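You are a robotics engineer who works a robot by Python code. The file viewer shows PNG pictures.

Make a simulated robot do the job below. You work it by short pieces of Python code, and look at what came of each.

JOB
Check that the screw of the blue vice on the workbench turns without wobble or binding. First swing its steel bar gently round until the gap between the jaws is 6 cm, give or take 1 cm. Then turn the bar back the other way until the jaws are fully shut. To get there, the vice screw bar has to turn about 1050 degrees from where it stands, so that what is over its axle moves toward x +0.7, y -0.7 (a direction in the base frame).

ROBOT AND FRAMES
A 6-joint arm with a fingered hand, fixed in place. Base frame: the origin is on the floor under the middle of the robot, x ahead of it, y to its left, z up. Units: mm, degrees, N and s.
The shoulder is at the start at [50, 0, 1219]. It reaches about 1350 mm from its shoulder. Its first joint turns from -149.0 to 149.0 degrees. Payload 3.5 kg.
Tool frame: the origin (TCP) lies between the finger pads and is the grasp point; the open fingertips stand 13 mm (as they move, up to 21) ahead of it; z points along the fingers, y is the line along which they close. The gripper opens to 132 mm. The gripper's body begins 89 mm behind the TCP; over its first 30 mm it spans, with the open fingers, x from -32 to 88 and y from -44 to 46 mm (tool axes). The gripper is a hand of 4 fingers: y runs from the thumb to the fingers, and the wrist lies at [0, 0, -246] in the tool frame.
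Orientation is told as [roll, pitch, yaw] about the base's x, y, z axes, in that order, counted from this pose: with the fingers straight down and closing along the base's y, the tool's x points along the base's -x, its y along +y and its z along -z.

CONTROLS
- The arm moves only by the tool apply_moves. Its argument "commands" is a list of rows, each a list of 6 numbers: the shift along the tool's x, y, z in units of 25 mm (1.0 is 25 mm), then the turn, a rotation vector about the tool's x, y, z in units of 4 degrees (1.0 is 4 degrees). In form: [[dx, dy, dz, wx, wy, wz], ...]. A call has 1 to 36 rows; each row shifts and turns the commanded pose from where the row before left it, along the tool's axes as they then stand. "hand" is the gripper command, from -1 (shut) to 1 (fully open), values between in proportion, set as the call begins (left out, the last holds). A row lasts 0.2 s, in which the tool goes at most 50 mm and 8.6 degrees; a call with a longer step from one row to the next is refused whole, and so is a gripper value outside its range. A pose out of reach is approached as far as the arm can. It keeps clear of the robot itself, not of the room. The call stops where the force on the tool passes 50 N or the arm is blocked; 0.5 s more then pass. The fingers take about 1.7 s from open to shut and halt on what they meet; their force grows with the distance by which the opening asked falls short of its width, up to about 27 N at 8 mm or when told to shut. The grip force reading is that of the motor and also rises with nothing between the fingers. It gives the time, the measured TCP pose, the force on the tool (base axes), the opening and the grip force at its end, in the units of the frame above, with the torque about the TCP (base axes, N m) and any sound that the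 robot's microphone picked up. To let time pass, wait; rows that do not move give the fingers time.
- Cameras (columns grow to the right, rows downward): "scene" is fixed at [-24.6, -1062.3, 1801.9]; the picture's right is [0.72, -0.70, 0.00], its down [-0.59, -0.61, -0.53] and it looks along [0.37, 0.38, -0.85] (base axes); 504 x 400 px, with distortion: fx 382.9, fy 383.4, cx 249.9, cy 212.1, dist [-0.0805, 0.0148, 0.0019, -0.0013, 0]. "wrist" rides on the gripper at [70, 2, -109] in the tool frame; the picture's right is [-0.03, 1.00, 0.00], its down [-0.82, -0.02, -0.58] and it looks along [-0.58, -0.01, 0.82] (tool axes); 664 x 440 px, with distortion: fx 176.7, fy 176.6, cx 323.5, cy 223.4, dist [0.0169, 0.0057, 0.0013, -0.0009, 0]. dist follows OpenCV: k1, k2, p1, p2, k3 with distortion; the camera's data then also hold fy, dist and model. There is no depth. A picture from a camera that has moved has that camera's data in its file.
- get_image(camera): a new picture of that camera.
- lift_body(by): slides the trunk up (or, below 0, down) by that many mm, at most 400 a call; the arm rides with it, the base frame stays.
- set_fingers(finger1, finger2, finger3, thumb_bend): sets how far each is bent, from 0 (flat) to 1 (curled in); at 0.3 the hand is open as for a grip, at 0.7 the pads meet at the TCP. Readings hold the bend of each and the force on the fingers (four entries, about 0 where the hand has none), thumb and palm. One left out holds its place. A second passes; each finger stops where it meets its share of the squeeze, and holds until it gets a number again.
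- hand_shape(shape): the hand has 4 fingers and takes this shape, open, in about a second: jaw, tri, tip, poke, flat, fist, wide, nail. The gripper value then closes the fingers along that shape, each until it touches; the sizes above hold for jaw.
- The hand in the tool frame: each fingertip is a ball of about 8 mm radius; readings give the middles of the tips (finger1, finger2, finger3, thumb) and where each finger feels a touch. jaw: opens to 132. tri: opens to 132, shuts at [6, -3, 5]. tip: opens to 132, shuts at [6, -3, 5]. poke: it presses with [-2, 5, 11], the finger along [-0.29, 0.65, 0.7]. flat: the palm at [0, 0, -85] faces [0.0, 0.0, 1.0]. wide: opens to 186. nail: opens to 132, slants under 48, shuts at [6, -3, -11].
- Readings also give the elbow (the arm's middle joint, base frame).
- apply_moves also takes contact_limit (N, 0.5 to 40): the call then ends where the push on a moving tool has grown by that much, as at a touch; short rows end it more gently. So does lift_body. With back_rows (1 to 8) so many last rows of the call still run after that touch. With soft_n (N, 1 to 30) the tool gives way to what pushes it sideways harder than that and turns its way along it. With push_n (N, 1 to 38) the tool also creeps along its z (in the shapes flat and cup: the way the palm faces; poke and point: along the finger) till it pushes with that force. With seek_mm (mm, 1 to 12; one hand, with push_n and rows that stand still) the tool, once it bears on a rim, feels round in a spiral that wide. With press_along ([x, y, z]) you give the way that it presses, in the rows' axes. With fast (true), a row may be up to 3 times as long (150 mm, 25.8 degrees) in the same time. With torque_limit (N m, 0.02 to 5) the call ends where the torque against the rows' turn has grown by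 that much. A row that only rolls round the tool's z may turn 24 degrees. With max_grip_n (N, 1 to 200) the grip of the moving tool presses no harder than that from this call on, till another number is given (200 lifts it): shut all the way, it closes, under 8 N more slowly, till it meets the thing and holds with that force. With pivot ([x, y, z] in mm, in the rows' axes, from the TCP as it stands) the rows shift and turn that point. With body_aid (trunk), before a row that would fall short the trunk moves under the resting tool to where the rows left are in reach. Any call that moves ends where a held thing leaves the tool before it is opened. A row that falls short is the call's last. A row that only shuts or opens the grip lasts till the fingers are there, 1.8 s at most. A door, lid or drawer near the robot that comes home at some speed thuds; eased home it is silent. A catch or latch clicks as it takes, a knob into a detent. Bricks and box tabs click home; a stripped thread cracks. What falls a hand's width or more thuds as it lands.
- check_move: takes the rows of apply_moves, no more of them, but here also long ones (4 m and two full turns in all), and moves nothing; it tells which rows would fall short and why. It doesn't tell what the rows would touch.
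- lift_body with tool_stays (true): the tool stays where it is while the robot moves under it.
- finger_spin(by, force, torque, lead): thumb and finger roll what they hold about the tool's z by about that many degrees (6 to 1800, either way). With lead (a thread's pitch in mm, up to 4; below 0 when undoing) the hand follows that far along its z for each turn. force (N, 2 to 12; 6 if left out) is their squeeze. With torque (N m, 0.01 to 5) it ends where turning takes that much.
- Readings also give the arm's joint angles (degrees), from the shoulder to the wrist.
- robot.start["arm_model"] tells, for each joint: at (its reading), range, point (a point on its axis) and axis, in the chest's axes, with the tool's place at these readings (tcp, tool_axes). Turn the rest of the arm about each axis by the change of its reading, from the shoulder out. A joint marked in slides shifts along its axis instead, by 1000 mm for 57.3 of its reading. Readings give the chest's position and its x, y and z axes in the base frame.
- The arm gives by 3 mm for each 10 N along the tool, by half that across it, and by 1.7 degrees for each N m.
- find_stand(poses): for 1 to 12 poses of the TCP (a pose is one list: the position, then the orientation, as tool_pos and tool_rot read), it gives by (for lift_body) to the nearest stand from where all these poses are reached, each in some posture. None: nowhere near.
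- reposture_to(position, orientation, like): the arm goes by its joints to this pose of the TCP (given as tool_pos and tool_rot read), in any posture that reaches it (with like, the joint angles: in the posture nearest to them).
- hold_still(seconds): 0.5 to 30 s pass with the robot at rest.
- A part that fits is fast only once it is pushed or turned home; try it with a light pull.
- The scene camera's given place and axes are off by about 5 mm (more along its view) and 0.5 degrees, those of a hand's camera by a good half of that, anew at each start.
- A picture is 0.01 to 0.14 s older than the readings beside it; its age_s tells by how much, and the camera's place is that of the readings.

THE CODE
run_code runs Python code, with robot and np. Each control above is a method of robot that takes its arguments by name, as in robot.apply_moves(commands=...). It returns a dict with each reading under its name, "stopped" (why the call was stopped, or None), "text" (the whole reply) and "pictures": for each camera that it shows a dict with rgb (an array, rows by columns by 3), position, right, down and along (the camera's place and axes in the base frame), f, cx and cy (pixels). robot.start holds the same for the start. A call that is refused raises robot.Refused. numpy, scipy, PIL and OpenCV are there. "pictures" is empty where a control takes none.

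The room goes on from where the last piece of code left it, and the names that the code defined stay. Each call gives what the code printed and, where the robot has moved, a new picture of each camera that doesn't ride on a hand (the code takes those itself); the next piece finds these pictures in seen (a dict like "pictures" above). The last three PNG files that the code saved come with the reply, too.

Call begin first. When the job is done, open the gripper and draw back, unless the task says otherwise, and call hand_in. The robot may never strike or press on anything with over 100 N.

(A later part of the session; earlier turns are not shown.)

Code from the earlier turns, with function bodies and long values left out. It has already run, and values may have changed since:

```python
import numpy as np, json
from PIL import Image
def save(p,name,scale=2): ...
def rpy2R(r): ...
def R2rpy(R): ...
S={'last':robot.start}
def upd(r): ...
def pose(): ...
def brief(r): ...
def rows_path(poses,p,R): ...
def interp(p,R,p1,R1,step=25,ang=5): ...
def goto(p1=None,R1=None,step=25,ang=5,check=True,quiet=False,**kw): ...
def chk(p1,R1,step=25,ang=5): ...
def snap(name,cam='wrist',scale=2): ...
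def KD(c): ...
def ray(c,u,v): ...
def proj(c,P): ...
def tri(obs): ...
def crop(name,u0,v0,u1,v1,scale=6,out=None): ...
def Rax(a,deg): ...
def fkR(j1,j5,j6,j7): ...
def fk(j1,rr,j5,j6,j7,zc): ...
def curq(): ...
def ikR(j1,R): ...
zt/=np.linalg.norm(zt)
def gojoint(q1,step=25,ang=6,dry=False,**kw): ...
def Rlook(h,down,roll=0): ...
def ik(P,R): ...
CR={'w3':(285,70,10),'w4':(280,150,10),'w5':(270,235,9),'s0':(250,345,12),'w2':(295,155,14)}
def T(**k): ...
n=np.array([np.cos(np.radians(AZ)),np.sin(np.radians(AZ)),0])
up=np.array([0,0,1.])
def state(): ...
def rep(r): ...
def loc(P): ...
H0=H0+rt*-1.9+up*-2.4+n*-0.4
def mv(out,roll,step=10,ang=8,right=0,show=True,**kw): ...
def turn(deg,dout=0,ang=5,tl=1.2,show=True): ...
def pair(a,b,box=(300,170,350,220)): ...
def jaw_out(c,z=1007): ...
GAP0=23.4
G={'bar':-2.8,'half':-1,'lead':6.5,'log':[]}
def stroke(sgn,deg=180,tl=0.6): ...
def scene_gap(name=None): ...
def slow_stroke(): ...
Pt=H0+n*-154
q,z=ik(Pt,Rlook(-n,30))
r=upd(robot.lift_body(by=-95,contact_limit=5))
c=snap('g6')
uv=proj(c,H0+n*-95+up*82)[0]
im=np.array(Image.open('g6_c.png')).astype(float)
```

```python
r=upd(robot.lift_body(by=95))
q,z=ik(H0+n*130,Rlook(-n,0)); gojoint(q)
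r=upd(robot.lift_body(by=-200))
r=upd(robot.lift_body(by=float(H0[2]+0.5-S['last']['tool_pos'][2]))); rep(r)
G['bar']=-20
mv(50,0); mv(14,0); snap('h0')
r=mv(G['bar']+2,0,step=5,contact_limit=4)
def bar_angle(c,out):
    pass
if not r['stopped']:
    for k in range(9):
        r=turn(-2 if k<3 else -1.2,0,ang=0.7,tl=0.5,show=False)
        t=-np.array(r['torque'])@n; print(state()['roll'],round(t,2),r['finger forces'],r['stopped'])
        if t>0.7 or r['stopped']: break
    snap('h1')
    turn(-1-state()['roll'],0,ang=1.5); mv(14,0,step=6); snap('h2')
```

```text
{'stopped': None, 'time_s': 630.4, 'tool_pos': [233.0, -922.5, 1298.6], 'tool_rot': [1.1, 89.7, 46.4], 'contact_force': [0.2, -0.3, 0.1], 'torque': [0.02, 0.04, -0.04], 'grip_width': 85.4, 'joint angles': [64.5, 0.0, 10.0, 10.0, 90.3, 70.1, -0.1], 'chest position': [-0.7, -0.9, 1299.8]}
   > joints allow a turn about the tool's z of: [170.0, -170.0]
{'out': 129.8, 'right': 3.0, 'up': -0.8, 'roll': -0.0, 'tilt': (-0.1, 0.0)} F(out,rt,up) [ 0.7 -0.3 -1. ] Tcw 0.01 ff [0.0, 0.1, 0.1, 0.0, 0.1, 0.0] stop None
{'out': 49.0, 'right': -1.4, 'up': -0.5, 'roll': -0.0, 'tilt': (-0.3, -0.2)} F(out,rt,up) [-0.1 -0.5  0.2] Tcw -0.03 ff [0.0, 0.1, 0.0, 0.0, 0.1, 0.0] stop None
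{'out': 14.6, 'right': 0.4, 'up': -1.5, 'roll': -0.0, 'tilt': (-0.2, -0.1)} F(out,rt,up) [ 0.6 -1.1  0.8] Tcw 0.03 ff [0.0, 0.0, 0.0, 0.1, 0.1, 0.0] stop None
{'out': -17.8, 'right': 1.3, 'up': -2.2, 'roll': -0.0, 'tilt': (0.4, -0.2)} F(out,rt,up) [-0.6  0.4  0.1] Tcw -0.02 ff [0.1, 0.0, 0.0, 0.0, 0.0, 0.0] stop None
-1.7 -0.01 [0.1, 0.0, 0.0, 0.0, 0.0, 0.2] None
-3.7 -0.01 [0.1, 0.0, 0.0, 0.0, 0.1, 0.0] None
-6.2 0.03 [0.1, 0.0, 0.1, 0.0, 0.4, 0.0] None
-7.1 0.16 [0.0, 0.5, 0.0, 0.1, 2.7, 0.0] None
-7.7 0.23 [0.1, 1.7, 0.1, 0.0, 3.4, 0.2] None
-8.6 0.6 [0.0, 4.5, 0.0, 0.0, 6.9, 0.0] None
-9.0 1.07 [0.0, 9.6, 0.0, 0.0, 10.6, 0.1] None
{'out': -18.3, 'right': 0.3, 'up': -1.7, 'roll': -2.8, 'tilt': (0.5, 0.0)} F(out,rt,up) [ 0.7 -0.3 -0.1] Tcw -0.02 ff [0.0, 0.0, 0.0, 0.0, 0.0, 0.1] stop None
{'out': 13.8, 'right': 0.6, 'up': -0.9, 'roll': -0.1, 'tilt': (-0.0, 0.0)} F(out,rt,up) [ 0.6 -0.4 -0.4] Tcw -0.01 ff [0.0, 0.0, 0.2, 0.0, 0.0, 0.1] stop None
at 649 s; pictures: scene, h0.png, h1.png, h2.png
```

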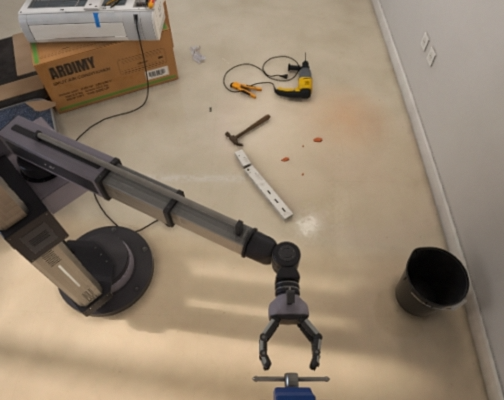

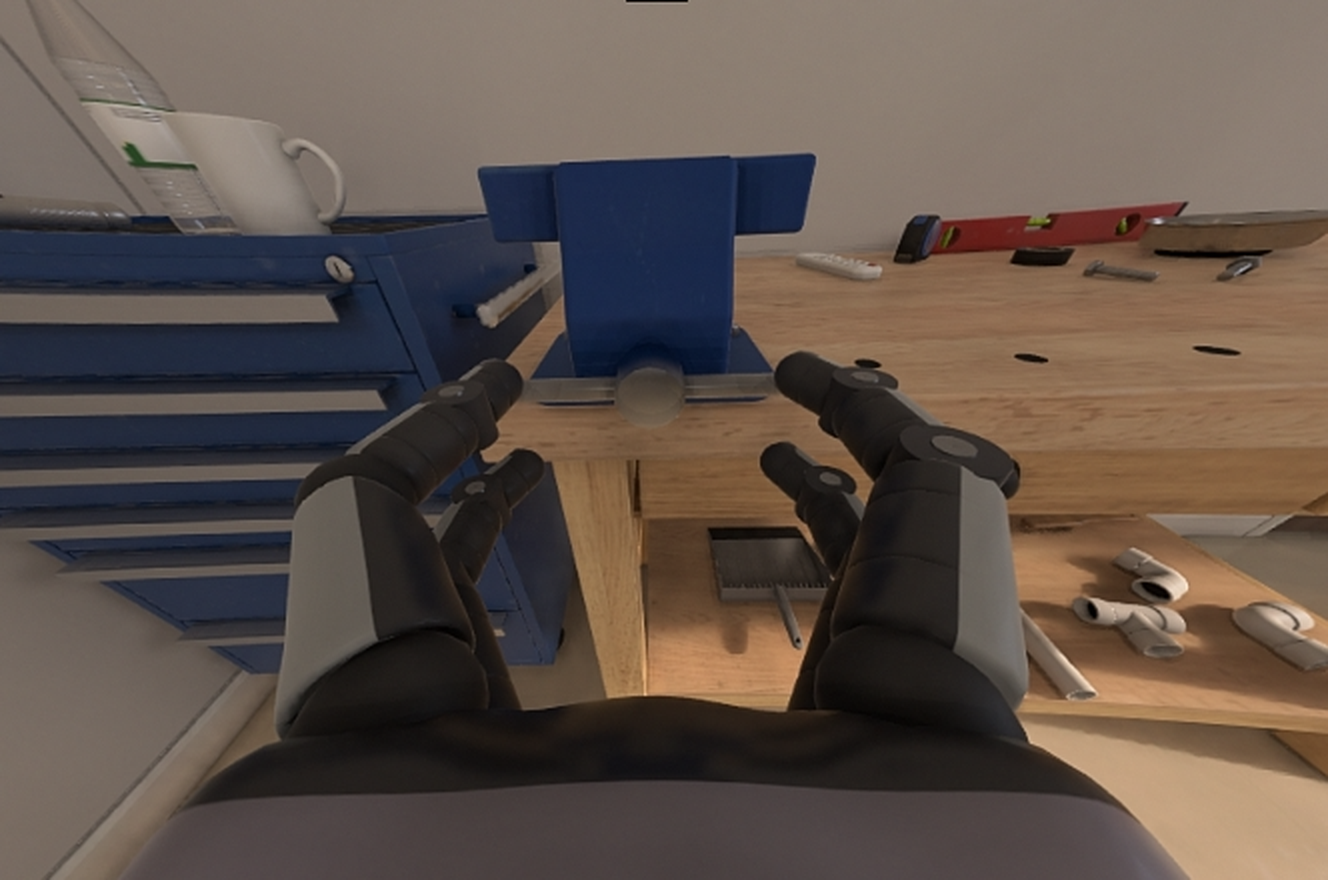

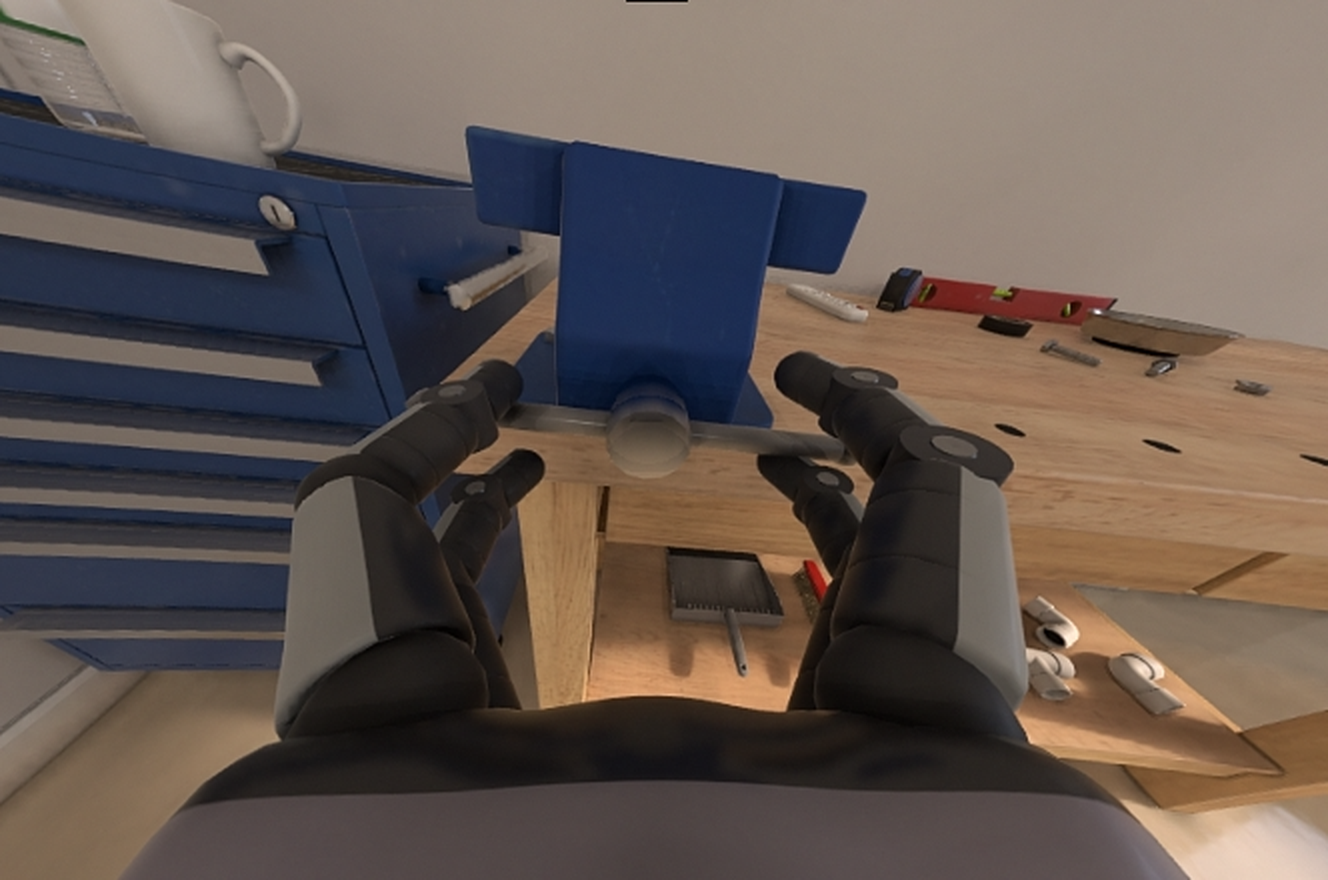

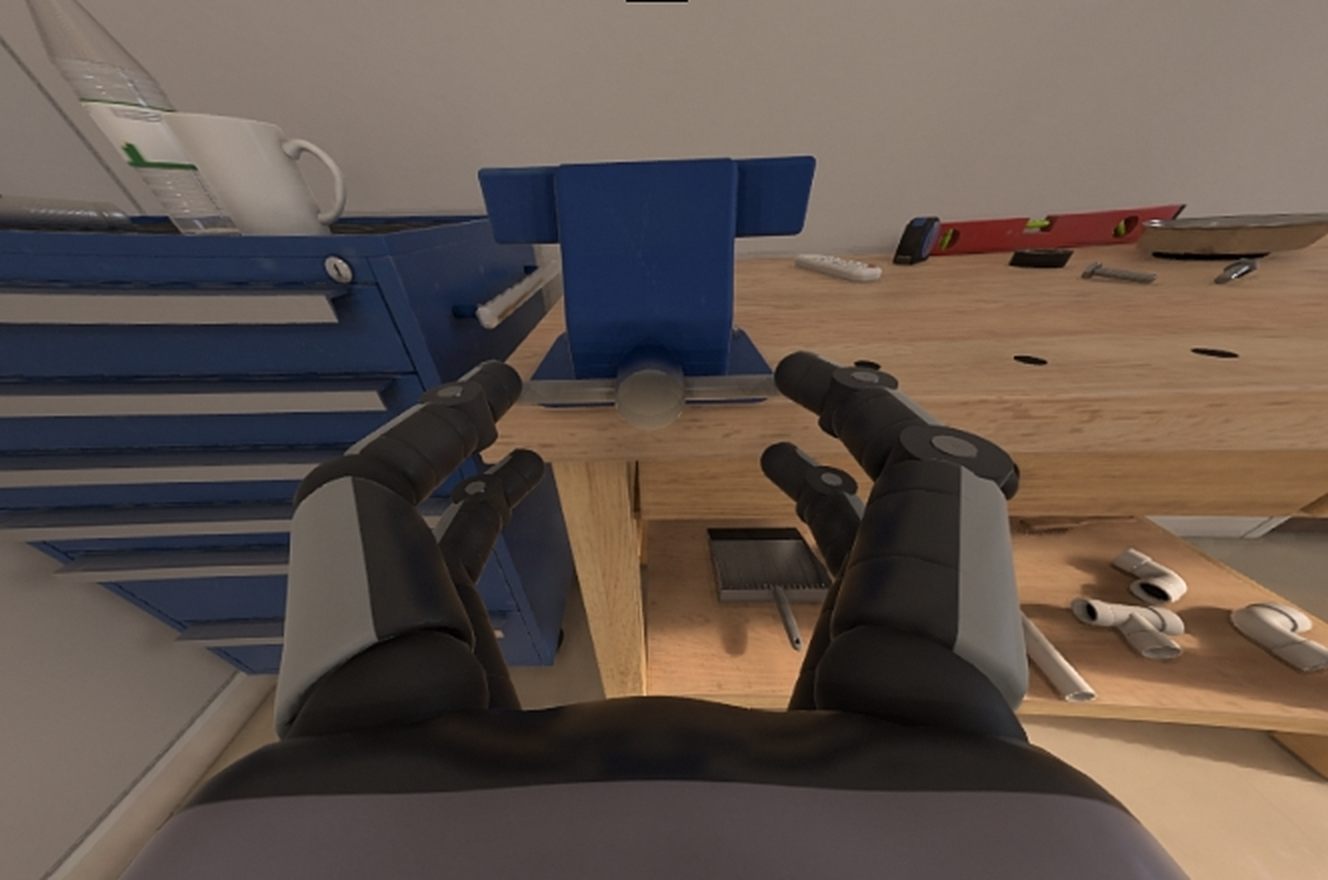

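```python
mv(120,0); mv(220,0,hand=1.0,step=12)
r=upd(robot.hold_still(seconds=2)); brief(r); snap('z1')
```

```text
{'out': 119.6, 'right': 0.4, 'up': -0.3, 'roll': -0.3, 'tilt': (-0.2, 0.1)} F(out,rt,up) [0.6 0.4 0.1] Tcw 0.01 ff [0.1, 0.0, 0.0, 0.0, 0.0, 0.0] stop None
{'out': 221.6, 'right': -0.1, 'up': -0.4, 'roll': 0.4, 'tilt': (-0.1, 0.1)} F(out,rt,up) [-0.4  0.2  0.8] Tcw -0.01 ff [0.0, 0.1, 0.0, 0.0, 0.0, 0.0] stop None
{'stopped': None, 'time_s': 656.1, 'tool_pos': [299.4, -859.7, 925.8], 'tool_rot': [-99.6, 89.6, -54.3], 'contact_force': [-0.2, -0.7, 0.7], 'torque': [0.02, 0.02, 0.01], 'grip_width': 131.2, 'joint angles': [58.3, 0.0, 9.3, 9.3, 89.9, 76.4, 0.4], 'chest position': [0.7, -0.6, 926.2]}
   > mean force: [-0.02, 0.11, 0.12]
at 656 s; pictures: scene, z1.png
```

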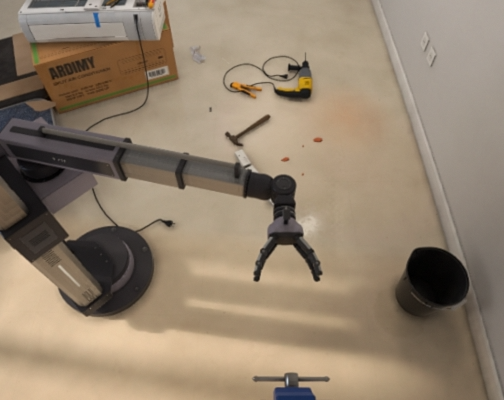

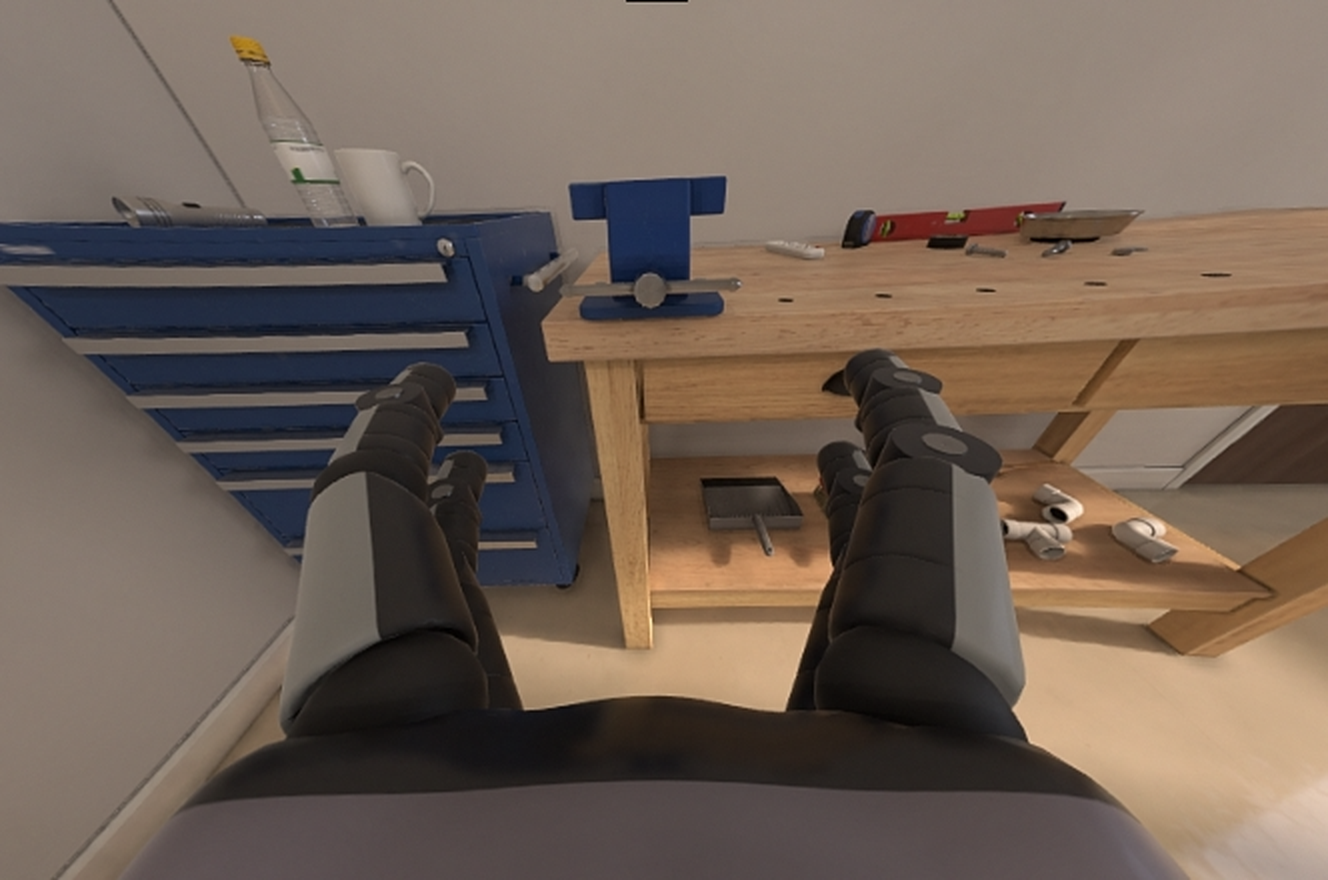

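Request:
hand_in()

```text
Handed in.
```

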